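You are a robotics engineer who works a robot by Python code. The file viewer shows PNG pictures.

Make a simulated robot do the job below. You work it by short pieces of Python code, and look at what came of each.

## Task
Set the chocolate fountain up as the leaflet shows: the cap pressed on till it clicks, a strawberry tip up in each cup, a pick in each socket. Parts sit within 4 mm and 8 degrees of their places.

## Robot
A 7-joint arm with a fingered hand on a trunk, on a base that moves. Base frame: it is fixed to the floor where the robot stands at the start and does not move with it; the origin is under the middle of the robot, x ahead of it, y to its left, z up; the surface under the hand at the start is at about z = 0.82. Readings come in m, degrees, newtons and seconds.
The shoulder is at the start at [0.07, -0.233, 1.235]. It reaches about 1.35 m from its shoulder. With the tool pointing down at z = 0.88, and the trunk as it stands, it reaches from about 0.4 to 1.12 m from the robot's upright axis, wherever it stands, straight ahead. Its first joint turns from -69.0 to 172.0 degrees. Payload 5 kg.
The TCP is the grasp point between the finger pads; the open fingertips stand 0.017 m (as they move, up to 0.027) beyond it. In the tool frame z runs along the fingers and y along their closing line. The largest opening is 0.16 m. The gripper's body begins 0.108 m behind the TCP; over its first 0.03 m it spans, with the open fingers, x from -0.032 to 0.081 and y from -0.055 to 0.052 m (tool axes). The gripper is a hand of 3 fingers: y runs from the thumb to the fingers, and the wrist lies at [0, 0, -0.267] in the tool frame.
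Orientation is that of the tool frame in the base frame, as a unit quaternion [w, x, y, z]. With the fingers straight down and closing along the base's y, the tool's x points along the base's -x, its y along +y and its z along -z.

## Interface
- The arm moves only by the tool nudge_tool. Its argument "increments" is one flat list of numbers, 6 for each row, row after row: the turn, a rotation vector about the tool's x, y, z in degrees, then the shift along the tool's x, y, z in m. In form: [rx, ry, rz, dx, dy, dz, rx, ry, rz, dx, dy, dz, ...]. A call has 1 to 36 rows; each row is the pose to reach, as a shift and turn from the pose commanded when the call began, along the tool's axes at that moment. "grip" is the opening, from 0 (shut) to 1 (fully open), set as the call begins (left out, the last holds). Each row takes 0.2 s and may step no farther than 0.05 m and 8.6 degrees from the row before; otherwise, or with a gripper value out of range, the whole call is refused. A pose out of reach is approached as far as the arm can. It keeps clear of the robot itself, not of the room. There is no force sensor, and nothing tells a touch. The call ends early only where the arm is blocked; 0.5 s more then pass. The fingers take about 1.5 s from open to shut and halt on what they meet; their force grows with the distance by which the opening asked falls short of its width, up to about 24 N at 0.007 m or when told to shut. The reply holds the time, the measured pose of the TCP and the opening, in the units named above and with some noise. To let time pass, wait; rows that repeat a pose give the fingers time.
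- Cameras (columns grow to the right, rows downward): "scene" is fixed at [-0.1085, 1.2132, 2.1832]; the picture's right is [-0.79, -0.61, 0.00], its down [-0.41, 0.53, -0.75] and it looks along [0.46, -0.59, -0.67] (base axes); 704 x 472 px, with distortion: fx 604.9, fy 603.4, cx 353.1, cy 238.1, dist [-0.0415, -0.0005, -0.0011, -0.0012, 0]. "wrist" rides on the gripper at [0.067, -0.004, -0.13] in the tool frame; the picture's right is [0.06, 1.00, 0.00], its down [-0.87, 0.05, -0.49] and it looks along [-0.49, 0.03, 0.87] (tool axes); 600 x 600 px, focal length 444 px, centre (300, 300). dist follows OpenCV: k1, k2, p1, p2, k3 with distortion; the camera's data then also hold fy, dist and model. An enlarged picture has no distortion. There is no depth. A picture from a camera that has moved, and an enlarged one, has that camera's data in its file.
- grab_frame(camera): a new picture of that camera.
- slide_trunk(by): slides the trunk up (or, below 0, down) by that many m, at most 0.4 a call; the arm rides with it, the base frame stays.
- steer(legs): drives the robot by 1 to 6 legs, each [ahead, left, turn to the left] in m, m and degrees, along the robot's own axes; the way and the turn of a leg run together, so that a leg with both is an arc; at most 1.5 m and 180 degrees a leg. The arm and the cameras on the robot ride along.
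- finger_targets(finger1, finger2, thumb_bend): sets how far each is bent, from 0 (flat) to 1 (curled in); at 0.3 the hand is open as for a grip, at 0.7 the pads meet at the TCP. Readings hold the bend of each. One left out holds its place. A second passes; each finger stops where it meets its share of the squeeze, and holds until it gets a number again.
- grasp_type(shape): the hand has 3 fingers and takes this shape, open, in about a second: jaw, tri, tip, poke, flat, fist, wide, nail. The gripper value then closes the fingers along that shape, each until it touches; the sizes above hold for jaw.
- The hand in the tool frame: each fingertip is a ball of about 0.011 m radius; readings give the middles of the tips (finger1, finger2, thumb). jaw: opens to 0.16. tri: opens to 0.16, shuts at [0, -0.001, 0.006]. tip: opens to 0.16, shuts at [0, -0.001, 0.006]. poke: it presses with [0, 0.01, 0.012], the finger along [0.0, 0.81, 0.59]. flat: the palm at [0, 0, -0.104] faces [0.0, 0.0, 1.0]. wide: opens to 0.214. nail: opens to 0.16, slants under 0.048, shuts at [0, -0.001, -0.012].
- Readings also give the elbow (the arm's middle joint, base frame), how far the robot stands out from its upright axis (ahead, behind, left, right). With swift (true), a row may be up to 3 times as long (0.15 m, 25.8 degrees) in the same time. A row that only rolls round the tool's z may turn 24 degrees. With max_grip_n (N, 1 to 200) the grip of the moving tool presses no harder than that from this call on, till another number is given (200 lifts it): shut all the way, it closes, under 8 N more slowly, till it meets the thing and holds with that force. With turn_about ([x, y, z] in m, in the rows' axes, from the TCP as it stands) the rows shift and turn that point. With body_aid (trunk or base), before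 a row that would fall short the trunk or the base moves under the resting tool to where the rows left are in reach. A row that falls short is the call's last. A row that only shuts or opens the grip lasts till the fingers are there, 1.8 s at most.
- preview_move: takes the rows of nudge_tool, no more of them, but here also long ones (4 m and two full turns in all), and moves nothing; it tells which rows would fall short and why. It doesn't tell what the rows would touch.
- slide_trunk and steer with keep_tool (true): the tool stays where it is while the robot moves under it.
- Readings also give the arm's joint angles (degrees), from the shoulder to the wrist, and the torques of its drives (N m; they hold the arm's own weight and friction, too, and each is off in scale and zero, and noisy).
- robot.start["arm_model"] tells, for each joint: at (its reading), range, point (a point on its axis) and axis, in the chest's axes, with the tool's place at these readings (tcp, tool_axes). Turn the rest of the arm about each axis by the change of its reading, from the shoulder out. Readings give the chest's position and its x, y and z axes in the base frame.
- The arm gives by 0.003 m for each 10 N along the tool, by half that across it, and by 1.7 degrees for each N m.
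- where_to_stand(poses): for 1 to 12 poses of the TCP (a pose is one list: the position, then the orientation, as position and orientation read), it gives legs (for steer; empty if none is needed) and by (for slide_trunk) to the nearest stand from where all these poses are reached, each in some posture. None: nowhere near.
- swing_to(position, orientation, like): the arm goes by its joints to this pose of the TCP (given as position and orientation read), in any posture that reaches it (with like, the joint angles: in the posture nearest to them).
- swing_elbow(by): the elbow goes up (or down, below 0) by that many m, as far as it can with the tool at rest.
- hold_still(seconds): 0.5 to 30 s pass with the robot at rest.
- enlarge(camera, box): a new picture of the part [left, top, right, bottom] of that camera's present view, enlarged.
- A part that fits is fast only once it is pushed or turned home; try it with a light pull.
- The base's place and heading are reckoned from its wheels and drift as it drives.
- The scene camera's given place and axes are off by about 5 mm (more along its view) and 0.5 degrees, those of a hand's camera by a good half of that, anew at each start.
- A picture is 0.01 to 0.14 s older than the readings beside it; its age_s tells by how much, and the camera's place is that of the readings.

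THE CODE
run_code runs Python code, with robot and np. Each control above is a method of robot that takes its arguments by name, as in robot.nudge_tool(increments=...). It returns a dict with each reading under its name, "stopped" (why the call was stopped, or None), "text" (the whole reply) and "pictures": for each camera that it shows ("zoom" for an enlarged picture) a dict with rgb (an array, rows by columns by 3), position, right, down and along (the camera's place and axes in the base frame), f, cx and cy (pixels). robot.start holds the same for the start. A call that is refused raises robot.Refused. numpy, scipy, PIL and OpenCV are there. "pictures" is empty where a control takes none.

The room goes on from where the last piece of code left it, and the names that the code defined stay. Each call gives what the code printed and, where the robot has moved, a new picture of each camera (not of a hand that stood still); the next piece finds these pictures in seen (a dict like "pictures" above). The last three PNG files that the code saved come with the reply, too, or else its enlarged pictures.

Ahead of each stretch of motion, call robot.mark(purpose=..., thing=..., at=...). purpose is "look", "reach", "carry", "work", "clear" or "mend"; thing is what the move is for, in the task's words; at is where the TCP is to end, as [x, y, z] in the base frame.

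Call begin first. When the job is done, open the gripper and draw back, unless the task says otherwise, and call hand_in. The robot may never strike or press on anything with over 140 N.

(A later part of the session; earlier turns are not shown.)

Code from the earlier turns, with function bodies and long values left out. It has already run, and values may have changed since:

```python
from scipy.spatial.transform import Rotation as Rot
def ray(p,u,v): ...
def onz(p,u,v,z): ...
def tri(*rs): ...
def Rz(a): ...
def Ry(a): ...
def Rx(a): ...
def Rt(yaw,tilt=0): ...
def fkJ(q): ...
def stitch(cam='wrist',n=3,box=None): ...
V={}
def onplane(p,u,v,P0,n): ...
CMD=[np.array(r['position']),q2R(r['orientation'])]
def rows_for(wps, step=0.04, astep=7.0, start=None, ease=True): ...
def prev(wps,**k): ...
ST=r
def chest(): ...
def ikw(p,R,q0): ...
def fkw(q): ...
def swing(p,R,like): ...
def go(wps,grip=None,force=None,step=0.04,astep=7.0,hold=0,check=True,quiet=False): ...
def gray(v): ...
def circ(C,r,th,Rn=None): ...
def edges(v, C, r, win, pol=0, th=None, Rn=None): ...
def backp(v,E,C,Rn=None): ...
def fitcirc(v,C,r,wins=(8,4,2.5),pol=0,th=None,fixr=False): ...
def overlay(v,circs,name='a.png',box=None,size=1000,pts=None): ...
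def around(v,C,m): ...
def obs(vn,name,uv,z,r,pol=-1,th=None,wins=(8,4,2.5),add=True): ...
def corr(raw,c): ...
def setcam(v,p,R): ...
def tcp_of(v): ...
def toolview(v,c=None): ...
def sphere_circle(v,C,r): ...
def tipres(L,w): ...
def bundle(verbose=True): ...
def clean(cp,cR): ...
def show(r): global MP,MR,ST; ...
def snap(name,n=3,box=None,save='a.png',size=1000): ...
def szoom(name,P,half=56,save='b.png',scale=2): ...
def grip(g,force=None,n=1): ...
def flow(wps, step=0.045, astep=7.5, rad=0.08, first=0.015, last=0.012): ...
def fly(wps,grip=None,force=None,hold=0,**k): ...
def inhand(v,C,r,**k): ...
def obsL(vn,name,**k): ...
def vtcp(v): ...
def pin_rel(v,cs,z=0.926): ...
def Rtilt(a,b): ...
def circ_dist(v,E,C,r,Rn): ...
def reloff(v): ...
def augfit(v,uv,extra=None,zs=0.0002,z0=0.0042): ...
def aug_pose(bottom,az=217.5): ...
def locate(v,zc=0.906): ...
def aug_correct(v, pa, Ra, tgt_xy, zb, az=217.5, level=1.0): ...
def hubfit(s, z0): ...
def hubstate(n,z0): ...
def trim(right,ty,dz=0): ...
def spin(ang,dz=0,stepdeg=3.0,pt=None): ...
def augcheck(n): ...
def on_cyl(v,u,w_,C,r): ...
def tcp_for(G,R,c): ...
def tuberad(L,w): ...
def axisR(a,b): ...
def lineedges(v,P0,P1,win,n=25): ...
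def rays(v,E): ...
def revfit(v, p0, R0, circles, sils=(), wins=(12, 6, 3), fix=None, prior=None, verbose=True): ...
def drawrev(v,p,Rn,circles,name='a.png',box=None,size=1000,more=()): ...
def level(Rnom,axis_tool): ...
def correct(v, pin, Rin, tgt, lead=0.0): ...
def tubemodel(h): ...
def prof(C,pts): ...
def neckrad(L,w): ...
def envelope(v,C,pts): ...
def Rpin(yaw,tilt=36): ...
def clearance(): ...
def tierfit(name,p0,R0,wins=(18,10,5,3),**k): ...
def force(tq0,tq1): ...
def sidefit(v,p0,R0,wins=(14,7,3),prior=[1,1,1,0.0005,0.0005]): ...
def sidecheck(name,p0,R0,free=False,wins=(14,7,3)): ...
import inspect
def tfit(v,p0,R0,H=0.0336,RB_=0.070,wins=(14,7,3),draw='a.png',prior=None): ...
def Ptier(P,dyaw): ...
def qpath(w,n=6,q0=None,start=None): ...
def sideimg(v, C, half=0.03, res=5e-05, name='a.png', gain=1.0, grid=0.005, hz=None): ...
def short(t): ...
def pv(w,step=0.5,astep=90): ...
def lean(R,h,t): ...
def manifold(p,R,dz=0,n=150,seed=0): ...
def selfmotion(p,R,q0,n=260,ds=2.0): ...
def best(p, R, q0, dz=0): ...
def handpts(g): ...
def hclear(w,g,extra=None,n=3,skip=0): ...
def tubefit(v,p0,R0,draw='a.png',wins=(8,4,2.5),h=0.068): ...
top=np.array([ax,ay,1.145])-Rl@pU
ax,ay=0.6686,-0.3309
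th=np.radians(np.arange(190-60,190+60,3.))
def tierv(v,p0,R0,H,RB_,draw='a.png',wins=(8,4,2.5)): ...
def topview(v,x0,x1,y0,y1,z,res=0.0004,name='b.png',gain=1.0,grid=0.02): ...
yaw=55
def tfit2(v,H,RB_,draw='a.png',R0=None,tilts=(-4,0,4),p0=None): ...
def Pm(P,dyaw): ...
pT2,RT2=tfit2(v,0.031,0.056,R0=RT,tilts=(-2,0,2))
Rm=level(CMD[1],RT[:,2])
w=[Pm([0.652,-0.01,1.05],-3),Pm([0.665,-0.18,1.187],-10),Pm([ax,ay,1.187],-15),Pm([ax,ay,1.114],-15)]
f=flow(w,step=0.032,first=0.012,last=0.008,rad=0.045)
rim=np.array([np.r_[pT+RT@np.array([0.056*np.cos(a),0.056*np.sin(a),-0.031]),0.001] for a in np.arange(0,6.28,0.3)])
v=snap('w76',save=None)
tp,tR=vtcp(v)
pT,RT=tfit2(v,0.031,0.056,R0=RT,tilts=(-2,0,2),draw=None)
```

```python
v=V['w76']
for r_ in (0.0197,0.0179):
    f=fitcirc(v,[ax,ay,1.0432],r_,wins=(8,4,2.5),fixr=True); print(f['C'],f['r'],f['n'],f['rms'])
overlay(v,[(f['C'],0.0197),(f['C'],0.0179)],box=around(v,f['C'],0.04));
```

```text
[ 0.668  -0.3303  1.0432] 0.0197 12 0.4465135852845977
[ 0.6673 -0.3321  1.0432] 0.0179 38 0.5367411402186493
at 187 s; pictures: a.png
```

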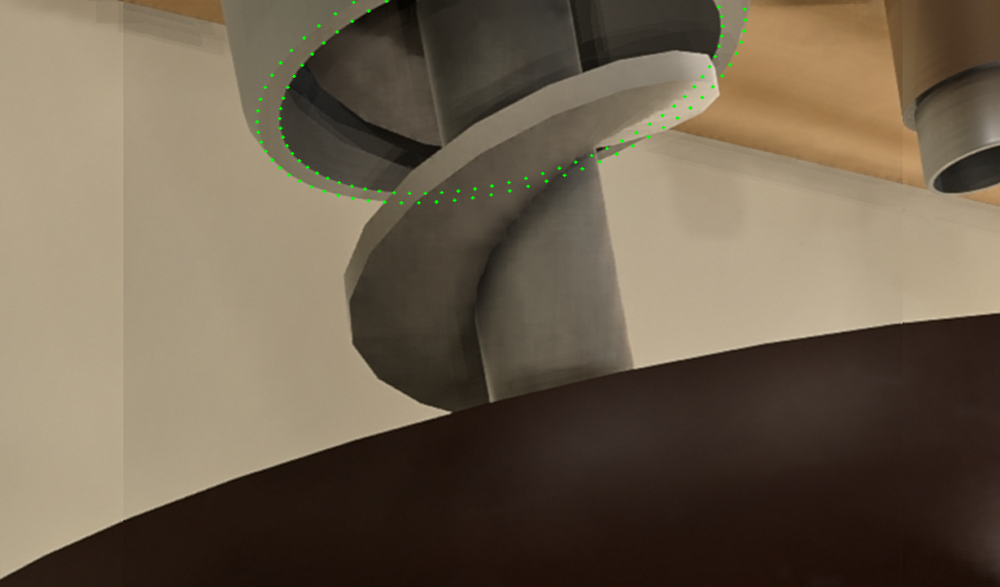

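```python
p,Rn=revfit(v,np.array([0.6675,-0.3319,1.0432]),np.eye(3),[(0,0.0179,(60,300),0),(0,0.0197,(60,300),0)],[(-0.006,-0.0025,0.0205)],wins=(5,3,2),prior=[1,1,1,0.0005,0.0005])
drawrev(v,p,Rn,[(0,0.0179),(0,0.0197),(-0.002,0.0205)],box=around(v,p,0.035));
tw=np.array([0.7359,0.6771,0]); rt=np.array([0.6771,-0.7359,0]); d=p-np.r_[ax,ay,0]; print(d@tw,d@rt)
```

```text
fit [ 0.6677 -0.3318  1.0429] axis [-0.      0.0001  1.    ] inl 114 / 114 med 0.25
-0.0012198808447122303 5.052470071043841e-05
at 187 s; pictures: a.png
```

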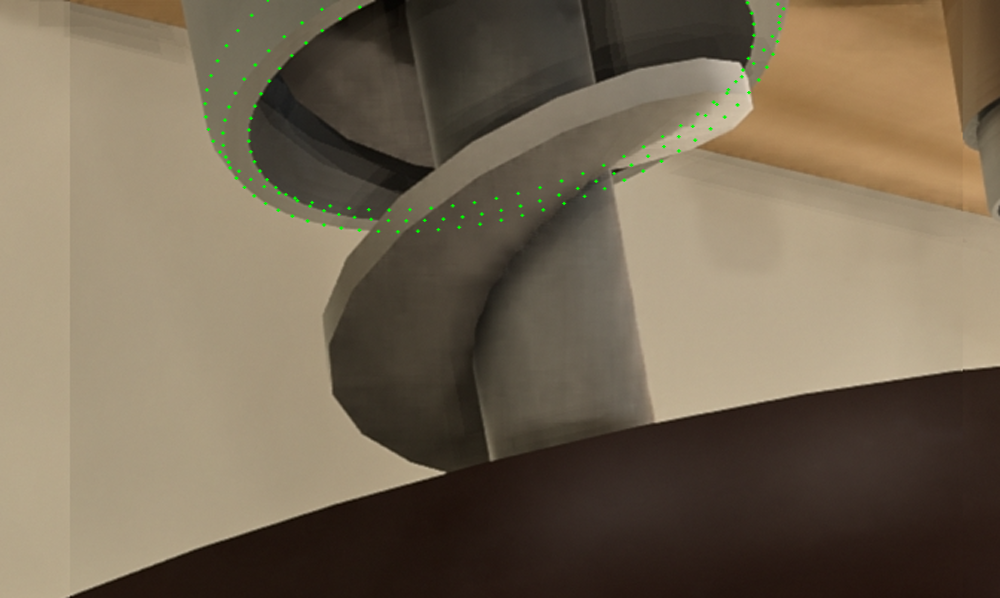

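```python
pc,Rc_=correct(v,pT,RT,[0.6679,-0.3316,1.056])
fly([(pc,Rc_)],step=0.02,first=0.008,last=0.006)
go([(pc+[0,0,-0.008],Rc_,0.002),(pc+[0,0,-0.018],Rc_,0.0034)])
v=snap('w77',save=None); tp,tR=vtcp(v)
pT,RT=tfit2(v,0.031,0.056,R0=RT,tilts=(-2,0,2),draw=None)
sideimg(v,[0.668,-0.3315,1.035],0.06,hz=0.035,res=0.0001);
```

```text
t 187.9 stopped None tcp [ 0.671  -0.3438  1.0646] err mm [-1.   0.4 -0.7] (read [-0.   0.7 -0.5] ) rot [-0.16 -0.04  0.06] w 0.052 bend [0.53, 0.52, 0.64] 
   q [69.8, 96.8, -119.2, 99.9, 17.7, 36.4, -8.9] tq [2.62, 19.83, 19.28, 1.95, 3.47, 0.36, 0.24] tips [[0.0152, 0.0429, 0.0102], [-0.0145, 0.047, 0.0057], [0.0002, -0.0217, 0.0041]]
t 189.5 stopped None tcp [ 0.6737 -0.3452  1.0466] err mm [ 1.6 -1.  -0.6] (read [ 0.1  0.6 -1.5] ) rot [-0.18 -0.19  0.04] w 0.052 bend [0.53, 0.52, 0.64] 
   q [68.8, 95.1, -120.8, 98.4, 20.8, 36.3, -8.2] tq [3.51, 21.53, 17.95, 2.0, 3.37, 0.34, 0.24] tips [[0.0152, 0.0429, 0.0102], [-0.0145, 0.047, 0.0057], [0.0002, -0.0217, 0.0041]]
fit [0.0088 0.0105 0.008 ] axis [-0.8971  0.2572 -0.3593] inl 78 / 80 med 0.22
 neck [ 0.6692 -0.3323  1.0385] axis [-0.0031  0.0056  1.    ] tilt 0.37 in tool [0.0088 0.0105 0.008 ]
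right [ 0.6826 -0.7308  0.    ] towards [0.7308 0.6826 0.    ]
at 190 s; pictures: scene, wrist, a.png
```

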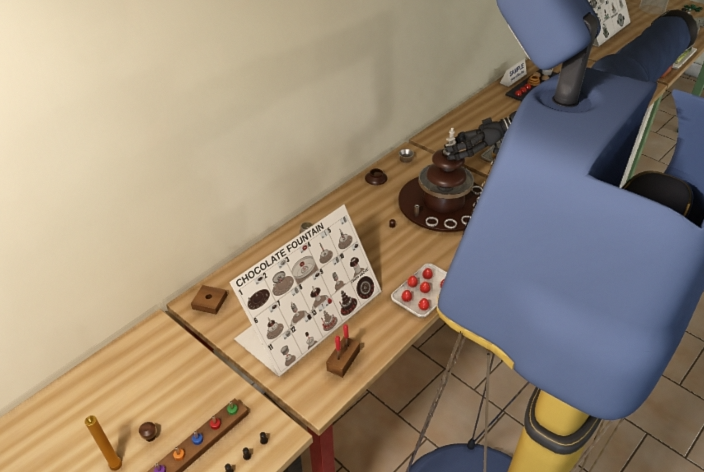

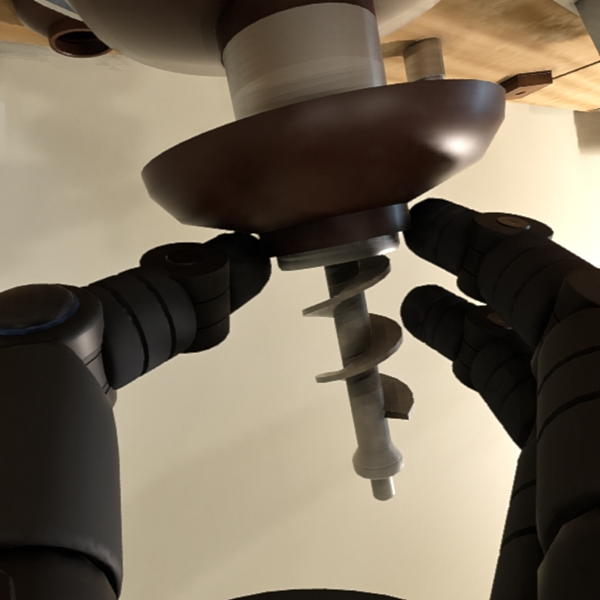

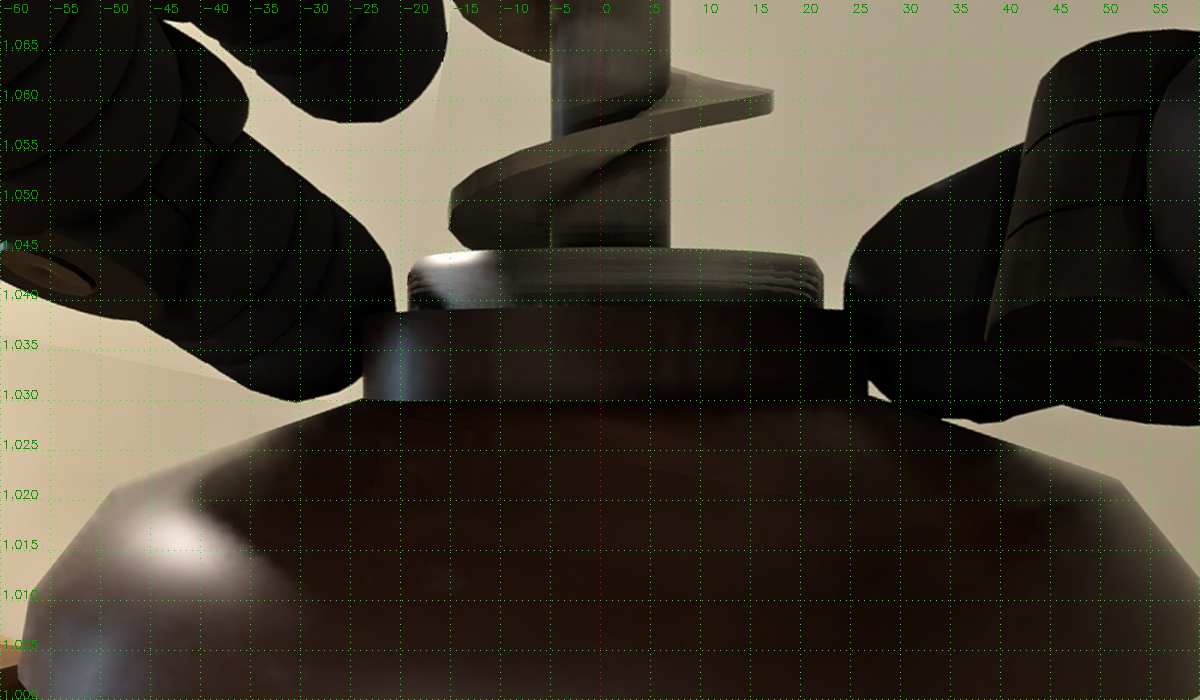

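```python
p=CMD[0].copy(); R=CMD[1]
go([(p+[0,0,-0.006],R,0.003),(p+[0,0,-0.0082],R,0.0011)])
v=snap('w78',save=None); tp,tR=vtcp(v)
pT2,RT2=tfit2(v,0.031,0.056,R0=RT,tilts=(-2,0,2),draw=None)
sideimg(v,[0.668,-0.3315,1.03],0.06,hz=0.035,res=0.0001);
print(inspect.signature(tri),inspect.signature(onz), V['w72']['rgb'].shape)
print('back foot',onz(V['w72'],(332*3,212*3),0.82),onz(V['w75'],(246*3,113*3),0.82),'front',onz(V['w72'],(577*3,127*3),0.82))
r1=ray(V['w72'],(360*3,558*3)); print(r1)
print('top',onz(V['w72'],(360*3,558*3),1.083),onz(V['w75'],(363*3,468*3),1.083))
```

```text
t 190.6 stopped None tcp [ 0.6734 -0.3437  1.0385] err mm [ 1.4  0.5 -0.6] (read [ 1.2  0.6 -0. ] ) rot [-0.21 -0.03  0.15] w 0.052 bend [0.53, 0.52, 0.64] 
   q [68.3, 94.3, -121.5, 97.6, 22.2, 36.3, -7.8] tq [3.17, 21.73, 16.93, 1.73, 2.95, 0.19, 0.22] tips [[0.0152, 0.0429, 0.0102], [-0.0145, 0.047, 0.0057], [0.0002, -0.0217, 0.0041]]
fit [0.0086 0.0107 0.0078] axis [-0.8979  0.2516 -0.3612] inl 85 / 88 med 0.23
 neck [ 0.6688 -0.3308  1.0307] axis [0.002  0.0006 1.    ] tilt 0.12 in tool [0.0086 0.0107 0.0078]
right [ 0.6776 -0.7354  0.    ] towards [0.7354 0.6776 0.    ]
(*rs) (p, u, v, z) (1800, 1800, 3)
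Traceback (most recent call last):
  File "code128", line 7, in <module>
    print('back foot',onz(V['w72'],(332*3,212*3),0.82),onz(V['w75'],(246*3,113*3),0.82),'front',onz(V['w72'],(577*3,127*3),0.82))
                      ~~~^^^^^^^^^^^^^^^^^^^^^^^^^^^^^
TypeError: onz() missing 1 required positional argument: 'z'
at 191 s; pictures: scene, wrist, a.png
```

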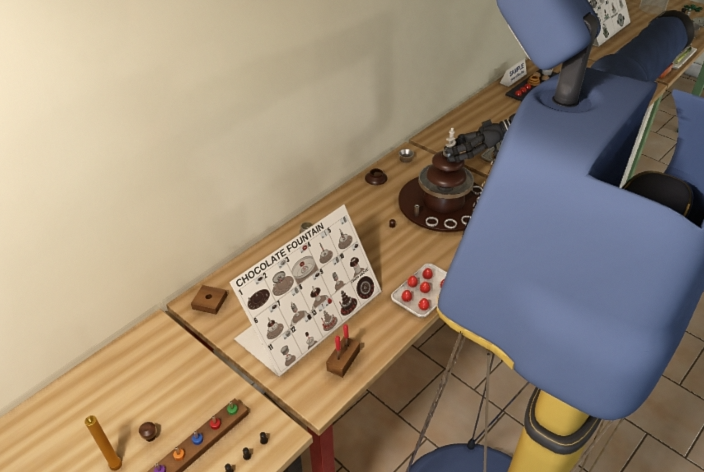

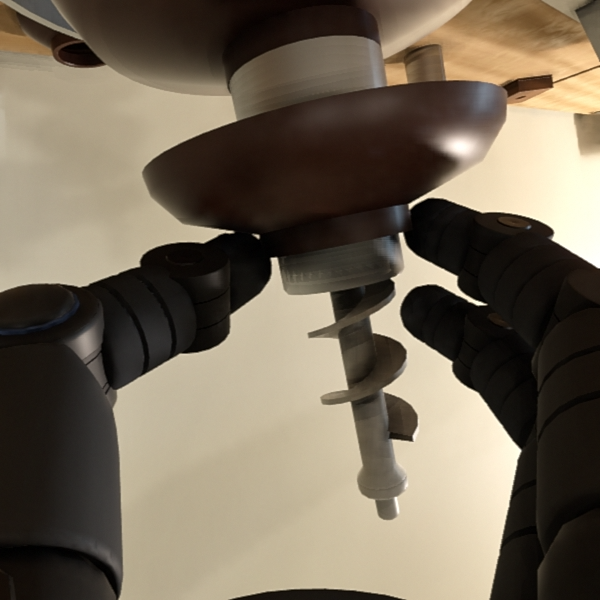

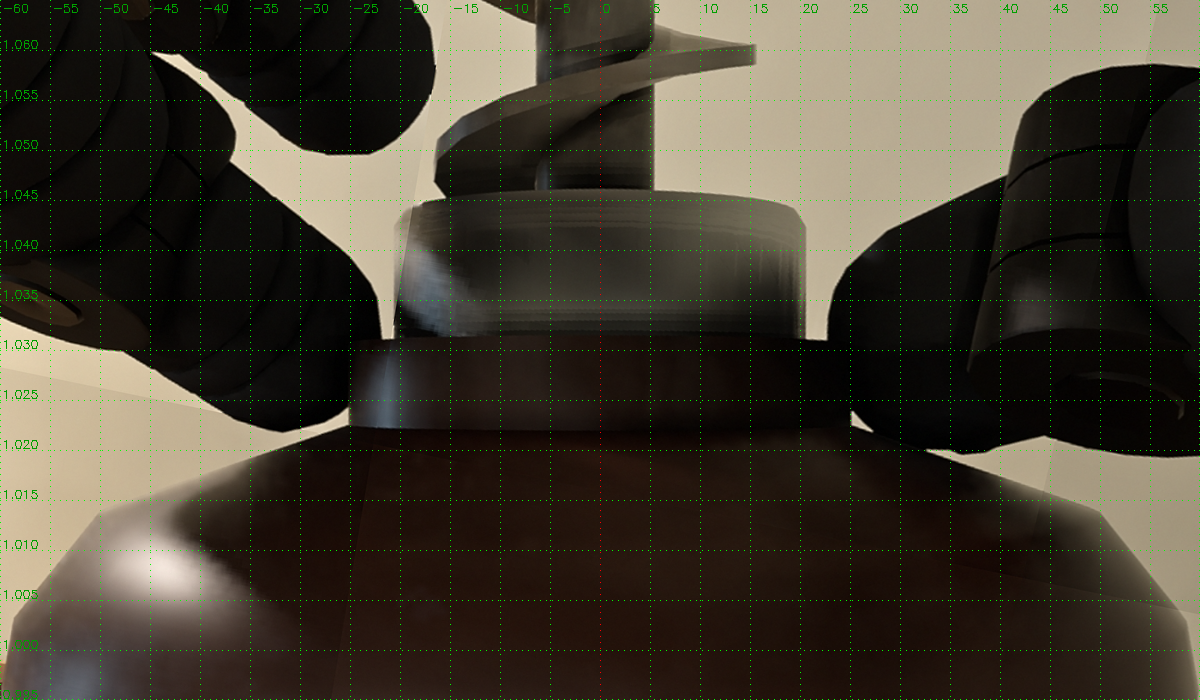

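```python
print('back foot',onz(V['w72'],332*3,212*3,0.82),onz(V['w75'],246*3,113*3,0.82),'front',onz(V['w72'],577*3,127*3,0.82))
print('top',onz(V['w72'],360*3,558*3,1.083),onz(V['w75'],363*3,468*3,1.083))
print('strut top',[onz(V['w72'],420*3,433*3,z) for z in (0.95,0.97,0.99)])
```

```text
back foot [0.8451 0.3356 0.82  ] [0.7778 0.1392 0.82  ] front [0.5931 0.1876 0.82  ]
top [0.7408 0.1471 1.083 ] [0.7425 0.1486 1.083 ]
strut top [array([0.651 , 0.0782, 0.95  ]), array([0.6708, 0.1205, 0.97  ]), array([0.6907, 0.1627, 0.99  ])]
at 191 s; pictures: none, as the robot has not moved
```

```python
TOWER=[(0.17,0.845),(0.10,0.926),(0.075,0.955),(0.062,0.965),(0.056,1.012),(0.04,1.019),(0.025,1.031),(0.0205,1.044),(0.0165,1.10),(0.009,1.131)]
OBST=[(0.742,0.155,0.012,1.083),(0.77,0.155,0.02,0.98),(0.70,0.155,0.02,1.02),(0.80,0.155,0.02,0.90)]
B=np.array([0.9246,0.1178]); Rv=Rt(10,0); pB=np.r_[B,0.8855]-Rv[:,1]*0.002
hd=np.array([np.cos(np.radians(40)),np.sin(np.radians(40)),0]); lf=np.array([-hd[1],hd[0],0])
w=[(CMD[0]-hd*0.060+lf*0.010+[0,0,0.045],CMD[1]),(np.array([0.565,-0.27,1.11]),Rt(32,56)),(np.array([0.72,-0.11,1.08]),Rt(20,30)),(pB+[-0.008,-0.01,0.095],Rt(10,3)),(pB,Rv)]
f=flow(w,rad=0.05,first=0.012,last=0.008); print(len(f),hclear(f,0.52)); print(pv(w,step=0.06,astep=15))
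```

```text
21 [  5.  13.  32.  26.  24.  30.  32.  36.  57.  91. 126. 124.  97.  75.  64.  59.  64.  75.  68.  68.  66.]
every row is in reach |
at 191 s; pictures: scene, wrist
```

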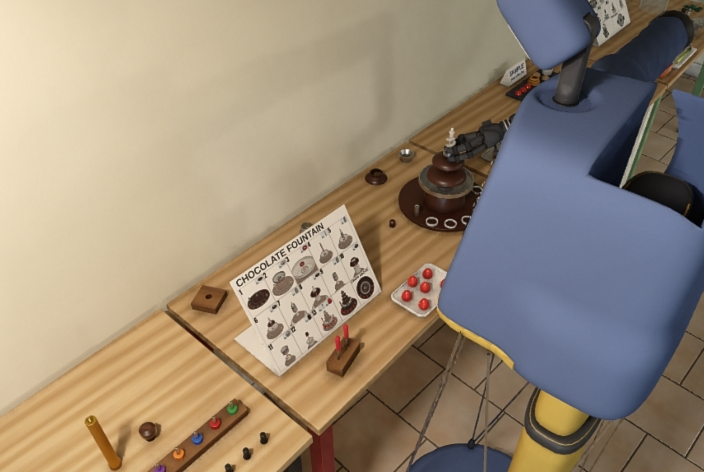

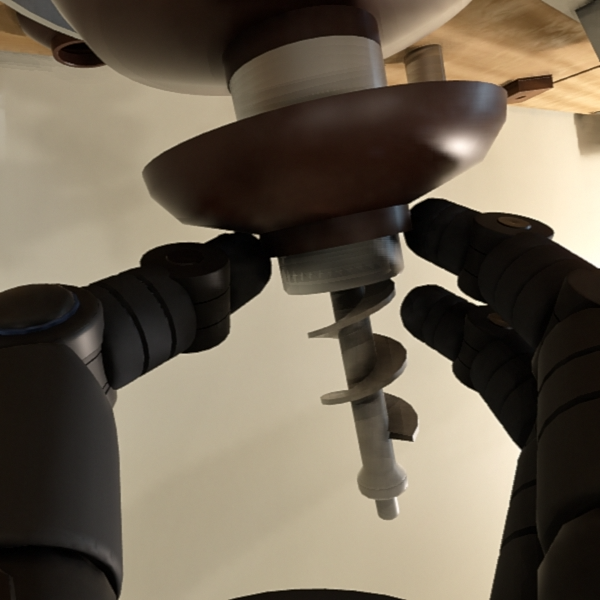

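```python
robot.mark(purpose='clear',thing='middle tier',at=list(map(float,w[0][0])))
go([(CMD[0],CMD[1])],grip=0.52,force=12,hold=3)
v=snap('w79',save=None); sideimg(v,[0.668,-0.3315,1.03],0.07,hz=0.035,res=0.00012,name='b.png')
tips=np.array(ST['fingertips'])
assert tips[2,1]<-0.04 and tips[0,1]>0.048, tips
robot.mark(purpose='reach',thing='plain tube',at=list(map(float,pB)))
fly(w,rad=0.05,first=0.012,last=0.008)
v=snap('w80',save=None)
f=fitcirc(v,np.r_[B,0.888],0.0197,wins=(14,7,2.5)); print(f['C'],f['r'],f['n'],f['rms'])
overlay(v,[(f['C'],f['r']),(np.r_[f['C'][:2],0.865],0.0245),(np.r_[f['C'][:2],0.82],0.0245)],box=around(v,f['C'],0.06));
tp,tR=vtcp(v); print('in tool',tR.T@(f['C']-tp))
```

```text
t 192.9 stopped None tcp [ 0.6724 -0.3448  1.0375] err mm [ 0.4 -0.6 -1.6] (read [-0.3 -0.4 -1.9] ) rot [-0.2  -0.04  0.06] w 0.0839 bend [0.49, 0.49, 0.49] 
   q [68.2, 94.3, -121.5, 97.6, 22.2, 36.3, -7.9] tq [3.82, 21.47, 17.94, 1.89, 3.29, 0.35, 0.22] tips [[0.0147, 0.0518, 0.0062], [-0.0153, 0.0531, 0.0057], [0.0006, -0.0538, 0.0051]]
right [ 0.6775 -0.7355  0.    ] towards [0.7355 0.6775 0.    ]
t 197.6 stopped None tcp [0.9271 0.1159 0.8837] err mm [ 2.2  0.1 -1.8] (read [ 0.7  1.  -1.1] ) rot [ 0.02  0.25 -0.24] w 0.0835 bend [0.49, 0.49, 0.49] 
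   q [74.9, 29.0, -100.7, 78.0, -69.7, -9.3, 38.6] tq [47.42, 4.66, 21.39, 3.29, 0.39, -0.29, 0.18] tips [[0.0147, 0.0518, 0.0062], [-0.0156, 0.0522, 0.0059], [0.0006, -0.0538, 0.0051]]
[0.9243 0.1171 0.888 ] 0.019575619080636826 82 0.29417460416315244
in tool [ 0.0026  0.0017 -0.0043]
at 198 s; pictures: scene, wrist, b.png, a.png
```

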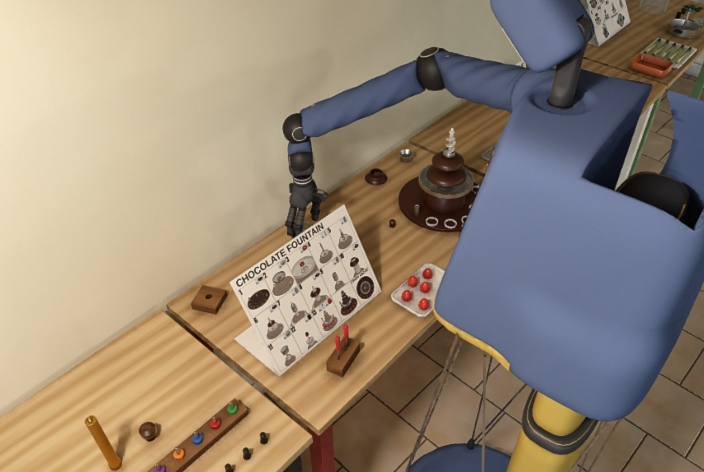

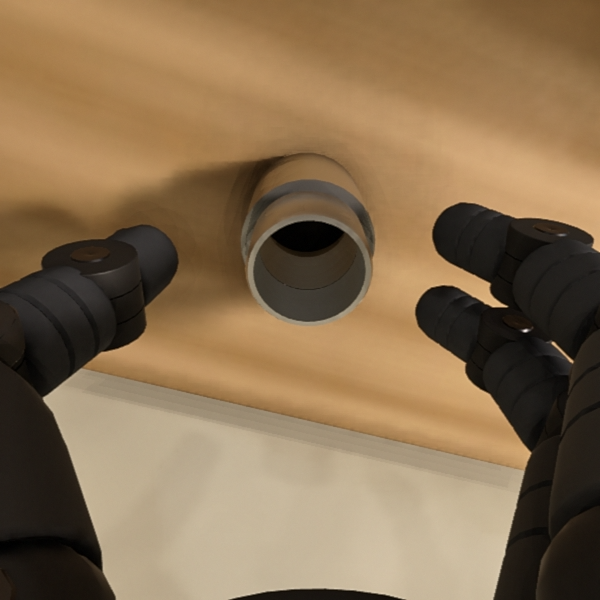

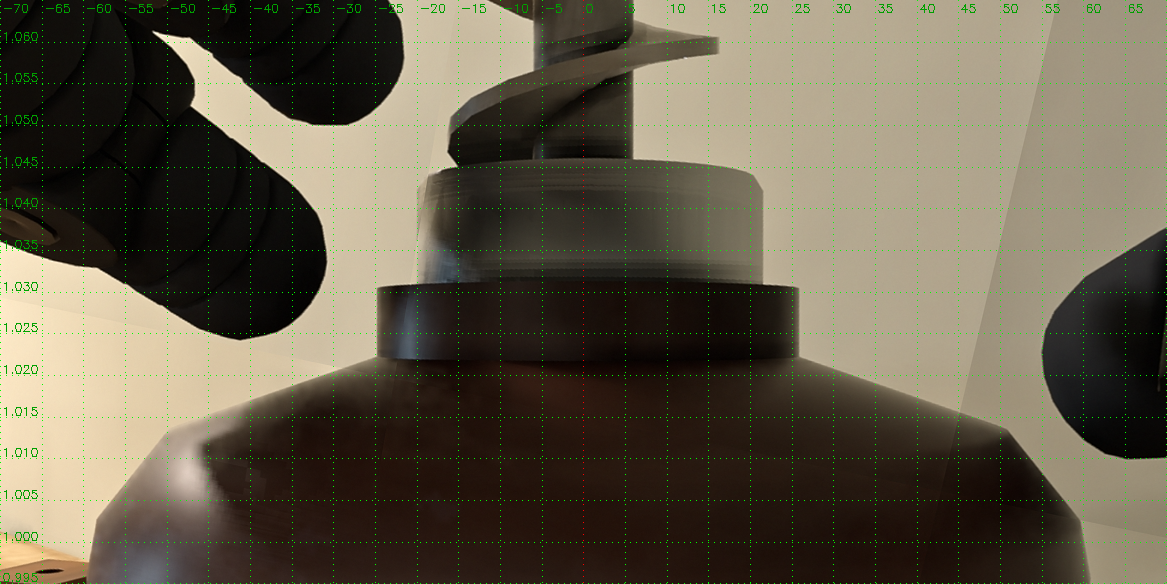

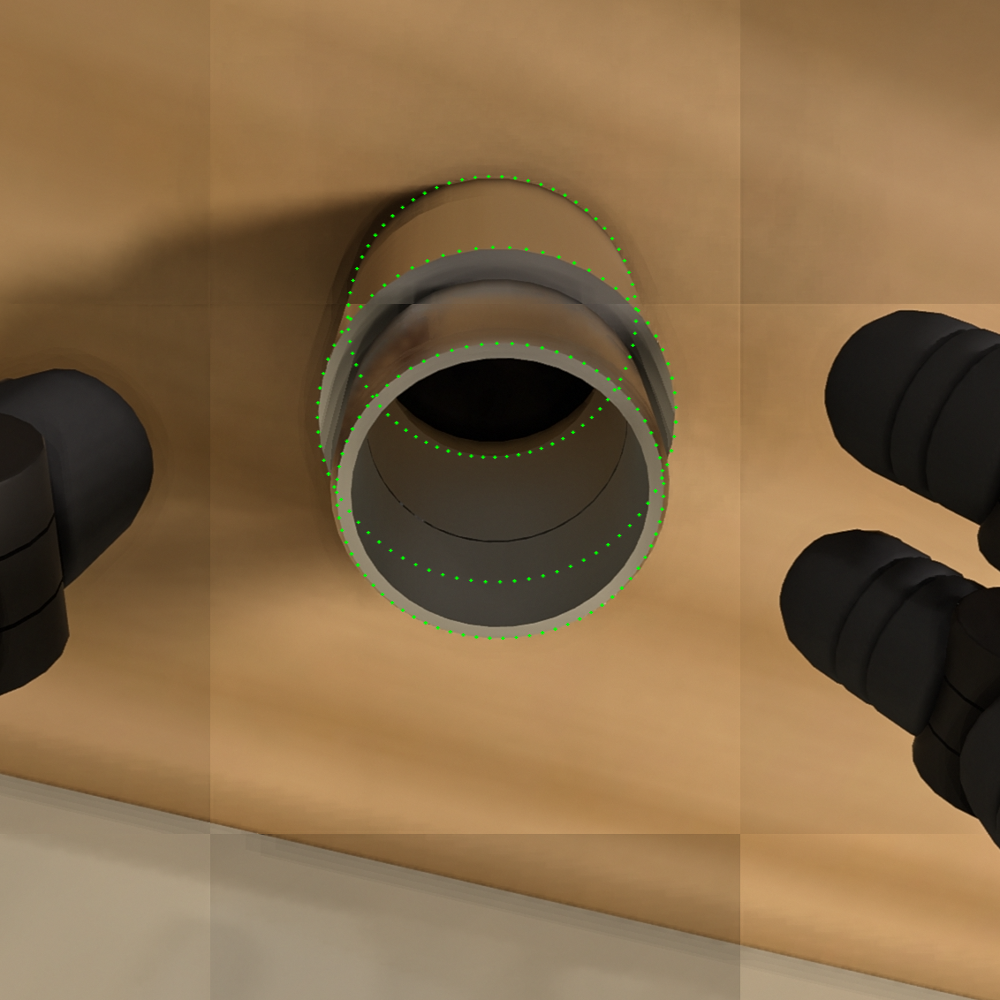

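```python
p=CMD[0]+Rv[:,0]*0.0021
go([(p,Rv)],grip=0,force=14,hold=6)
v=snap('w81',save=None); pU,RU_=tubefit(v,np.array([0,0.0016,0.0645]),np.diag([1.,-1,-1]),draw=None)
assert 0.026<ST['width']<0.036 and np.linalg.norm(pU-[0,0.0016,0.0645])<0.003
robot.mark(purpose='carry',thing='plain tube',at=[float(ax),float(ay),1.095])
top=np.array([ax-0.0008,ay+0.0003,1.145])-Rv@pU
w=[(p+[0,-0.005,0.09],Rv),(np.array([0.88,-0.06,1.10]),Rv),(np.array([0.75,-0.26,top[2]+0.002]),Rv),(top,Rv)]
f=flow(w,rad=0.06,last=0.010); tube=np.array([np.r_[pU+[0,0,-z],0.025] for z in (0.025,0.045)]); print(hclear(f,0.2,extra=tube))
fly(w,step=0.045,rad=0.06,last=0.010)
v=snap('w82',save=None); pU,RU_=tubefit(v,pU,RU_,draw=None)
tp,tR=vtcp(v)
th=np.radians(np.arange(190-70,190+70,3.))
for r_ in (0.0197,0.0179):
    f=fitcirc(v,[ax,ay,1.044],r_,wins=(6,3,2.5),th=th,fixr=True); print('spigot',f['C'],f['n'],f['rms'])
overlay(v,[(f['C'],0.0197),(np.r_[f['C'][:2],1.031],0.025),(np.r_[f['C'][:2],1.000],0.056),(tp+tR@pU,0.0245)],box=around(v,[ax,ay,1.07],0.08));
```

```text
t 199.4 stopped None tcp [0.9243 0.117  0.8849] err mm [ 1.4  1.6 -0.6] (read [ 1.2  0.2 -0.1] ) rot [-0.02  0.07 -0.12] w 0.0363 bend [0.61, 0.61, 0.61] 
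   q [74.9, 29.2, -100.7, 78.5, -69.6, -9.6, 38.9] tq [47.28, 4.17, 21.15, 3.04, 0.44, -0.22, 0.18] tips [[0.0146, 0.0291, 0.0055], [-0.0146, 0.0284, 0.0064], [0.0, -0.0301, 0.0047]]
fit [-0.0006  0.002   0.0642] axis [ 0.0044  0.0003 -1.    ] inl 215 / 219 med 0.25
 bottom [0.9245 0.1191 0.8208] axis [-0.0032 -0.0002  1.    ] tilt 0.18
Traceback (most recent call last):
  File "code132", line 4, in <module>
    assert 0.026<ST['width']<0.036 and np.linalg.norm(pU-[0,0.0016,0.0645])<0.003
           ^^^^^^^^^^^^^^^^^^^^^^^^^^^^^^^^^^^^^^^^^^^^^^^^^^^^^^^^^^^^^^^^^^^^^^
AssertionError
at 199 s; pictures: scene, wrist, 1095_zoom.png, 1096_zoom.png, 1097_zoom.png
```

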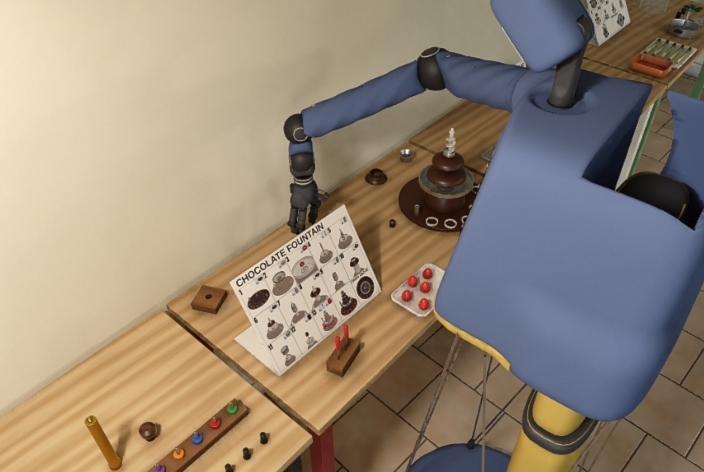

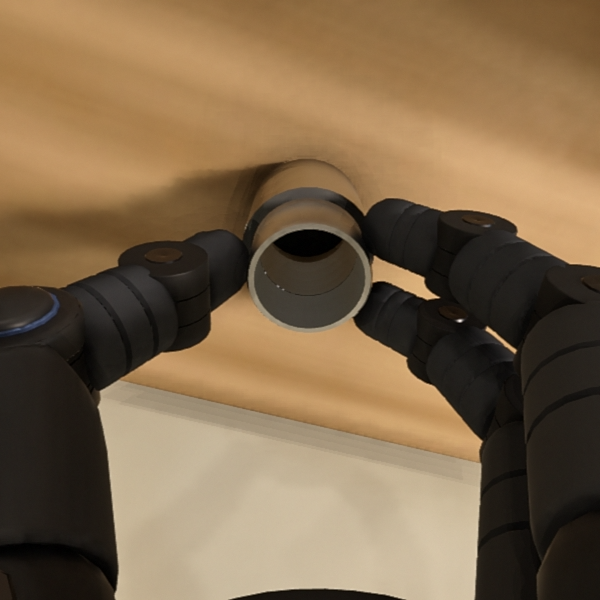

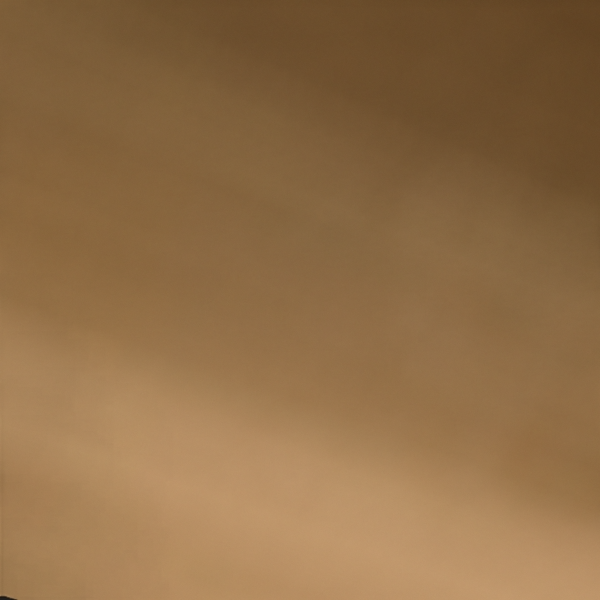

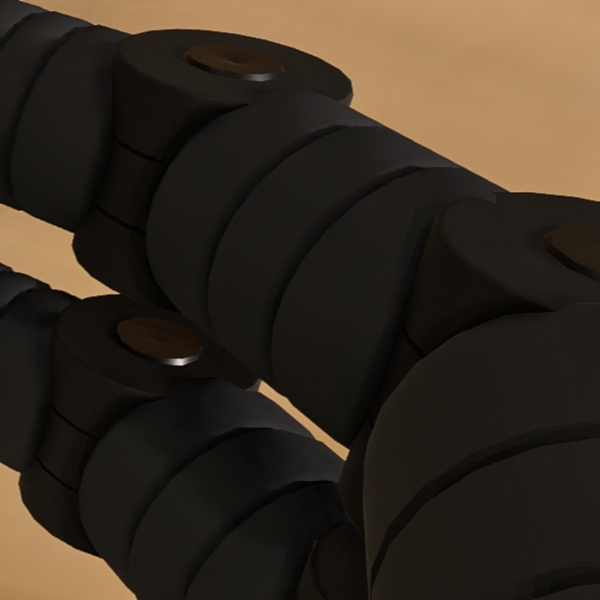

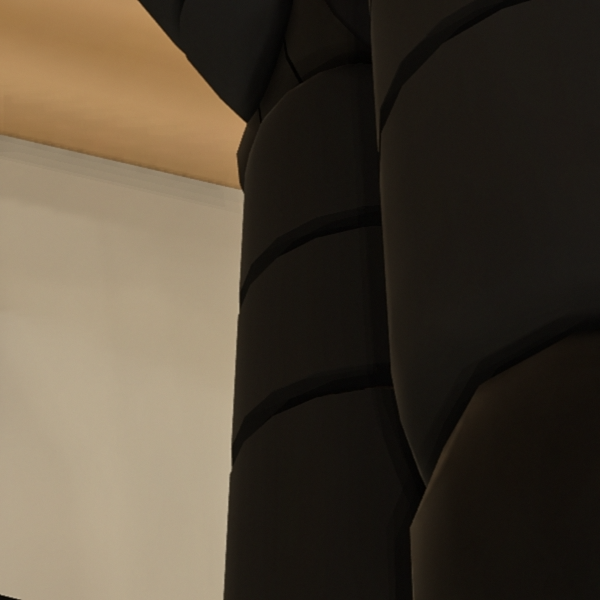

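```python
r=robot.hold_still(seconds=0.6); show(r)
assert 0.026<ST['width']<0.034
robot.mark(purpose='carry',thing='plain tube',at=[float(ax),float(ay),1.095])
top=np.array([ax-0.0008,ay+0.0003,1.145])-Rv@pU
w=[(p+[0,-0.005,0.09],Rv),(np.array([0.88,-0.06,1.10]),Rv),(np.array([0.75,-0.26,top[2]+0.002]),Rv),(top,Rv)]
f=flow(w,rad=0.06,last=0.010); tube=np.array([np.r_[pU+[0,0,-z],0.025] for z in (0.025,0.045)]); print(hclear(f,0.2,extra=tube))
fly(w,step=0.045,rad=0.06,last=0.010)
v=snap('w82',save=None); pU,RU_=tubefit(v,pU,RU_,draw=None)
tp,tR=vtcp(v)
th=np.radians(np.arange(190-70,190+70,3.))
for r_ in (0.0197,0.0179):
    f=fitcirc(v,[ax,ay,1.044],r_,wins=(6,3,2.5),th=th,fixr=True); print('spigot',f['C'],f['n'],f['rms'])
overlay(v,[(f['C'],0.0197),(np.r_[f['C'][:2],1.031],0.025),(np.r_[f['C'][:2],1.000],0.056),(tp+tR@pU,0.0245)],box=around(v,[ax,ay,1.07],0.08));
```

```text
t 200.0 stopped None tcp [0.9244 0.117  0.8846] err mm [ 1.5  1.6 -0.9] (read [ 1.3  0.2 -0.5] ) rot [-0.01  0.08 -0.12] w 0.033 bend [0.62, 0.62, 0.62] 
   q [74.8, 29.2, -100.7, 78.5, -69.6, -9.6, 38.9] tq [48.33, 4.44, 21.86, 3.26, 0.41, -0.3, 0.24] tips [[0.0147, 0.0262, 0.0062], [-0.0145, 0.0275, 0.0057], [-0.0006, -0.0269, 0.0037]]
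[ 68.  73.  83.  97. 110. 132. 151. 174. 199. 199. 173. 147. 114.  78.  43.  21.  14.  14.]
t 204.2 stopped None tcp [ 0.6665 -0.3323  1.2075] err mm [-1.   0.4 -1.6] (read [ 1.2  0.3 -1.9] ) rot [ 0.05  0.07 -0.16] w 0.0323 bend [0.62, 0.62, 0.62] 
   q [136.7, 80.0, -139.6, 112.6, -84.2, 5.2, 19.5] tq [17.33, -33.96, 23.32, -0.93, 0.32, -0.16, 0.19] tips [[0.0147, 0.0262, 0.0062], [-0.0145, 0.0275, 0.0057], [-0.0001, -0.0256, 0.0038]]
fit [-0.0004  0.0012  0.0633] axis [ 0.0005  0.0194 -0.9998] inl 217 / 217 med 0.27
 bottom [ 0.6667 -0.331   1.1443] axis [-0.0026  0.0182  0.9998] tilt 1.05
spigot [ 0.669  -0.3314  1.044 ] 31 0.5916335699745723
spigot [ 0.6686 -0.3297  1.044 ] 36 0.5659719140888196
at 204 s; pictures: scene, wrist, a.png
```

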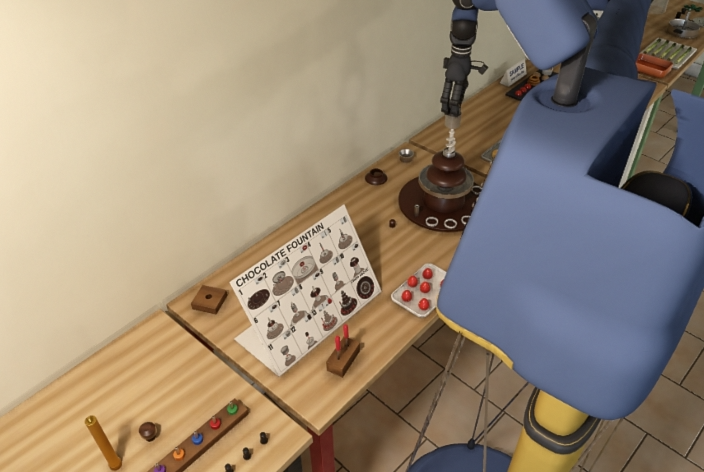

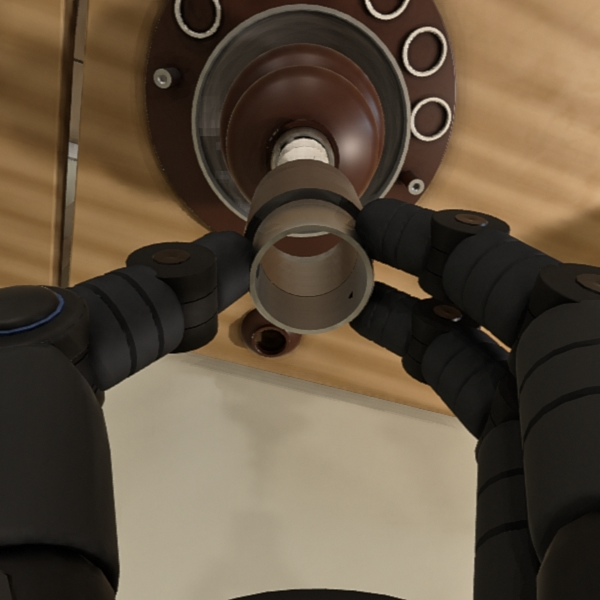

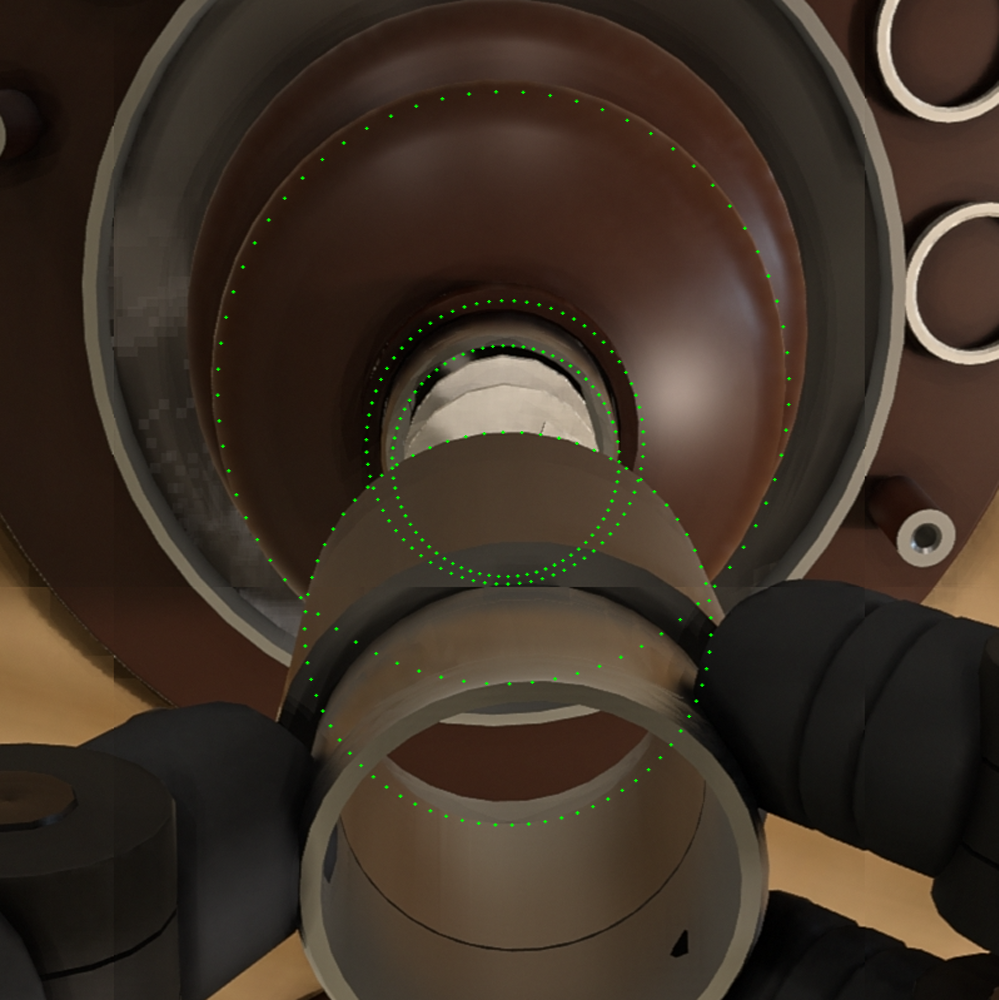

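```python
def spig(v,C,z,yaw=10,wins=(4,2.5),show_=True):
    p,Rn=revfit(v,np.r_[C[:2],z],np.eye(3),[(0,0.0179,(-70,70),0),(0,0.0197,(-70,70),0)],[],wins=wins,prior=[1,1,0.0003,0.0005,0.0005]); return p
sp=spig(v,[0.6669,-0.3303],1.0435)
f=fitcirc(v,[0.6669,-0.3303,1.003],0.056,wins=(6,3,2.5),th=np.radians(np.arange(190-100,190+100,3.))); print('tier',f['C'],f['r'],f['n'],f['rms']); tierC=f['C']-sp; tierR=f['r']
overlay(v,[(sp,0.0197),(sp,0.0179),(f['C'],f['r'])],'b.png',box=around(v,[ax,ay,1.04],0.06),size=700)
pc,Rc_=correct(v,pU,RU_,np.r_[sp[:2],1.060]); print(pc,np.degrees(Rot.from_matrix(Rc_@CMD[1].T).as_rotvec()))
fly([(pc+[0,0,0.045],Rc_),(pc,Rc_)],step=0.025,first=0.01,last=0.008)
v=snap('w83',save=None); pU,RU_=tubefit(v,pU,RU_,draw=None)
tp,tR=vtcp(v); topc=tp+tR@(pU+RU_[:,2]*0.068); print('tube top',topc)
f1=fitcirc(v,np.r_[topc[:2],1.131],0.0033,wins=(10,5,2.5)); print('pin',f1['C'],f1['r'],f1['n'],f1['rms'])
f=fitcirc(v,np.r_[topc[:2],1.003],tierR,wins=(14,6,3,2.5),th=np.radians(np.arange(190-100,190+100,3.)),fixr=True); print('tier',f['C'],f['r'],f['n'],f['rms'],'-> spigot',f['C']-tierC)
overlay(v,[(f['C'],f['r']),(f1['C'],f1['r']),(topc,0.0179)],box=around(v,[ax,ay,1.10],0.06));
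```

```text
fit [ 0.6672 -0.3311  1.0435] axis [-0. -0.  1.] inl 70 / 74 med 0.26
tier [ 0.6665 -0.3312  1.003 ] 0.05561863238851076 47 0.49518039842489225
[ 0.6683 -0.334   1.1249] [ 1.0401  0.1488 -0.    ]
t 205.6 stopped None tcp [ 0.6687 -0.3337  1.1236] err mm [ 0.5  0.2 -1.2] (read [-0.8  1.2 -1. ] ) rot [-0.33  0.02 -0.21] w 0.0315 bend [0.62, 0.62, 0.62] 
   q [119.5, 81.1, -130.6, 110.6, -77.6, 0.5, 17.9] tq [17.76, -22.86, 22.78, 0.55, 0.48, -0.24, 0.15] tips [[0.0147, 0.0262, 0.0062], [-0.0145, 0.0275, 0.0057], [0.0001, -0.026, 0.0046]]
fit [-0.0002  0.0019  0.0635] axis [-0.0028  0.0053 -1.    ] inl 223 / 224 med 0.26
 bottom [ 0.6684 -0.331   1.0602] axis [ 0.0047 -0.0067  1.    ] tilt 0.47
tube top [ 0.6688 -0.3315  1.1282]
pin [ 0.668  -0.3315  1.131 ] 0.003238373274369544 59 0.5378788074193279
tier [ 0.6686 -0.3313  1.003 ] 0.05561863238851076 47 0.5303526543945319 -> spigot [ 0.6693 -0.3312  1.0435]
at 206 s; pictures: scene, wrist, b.png, a.png
```

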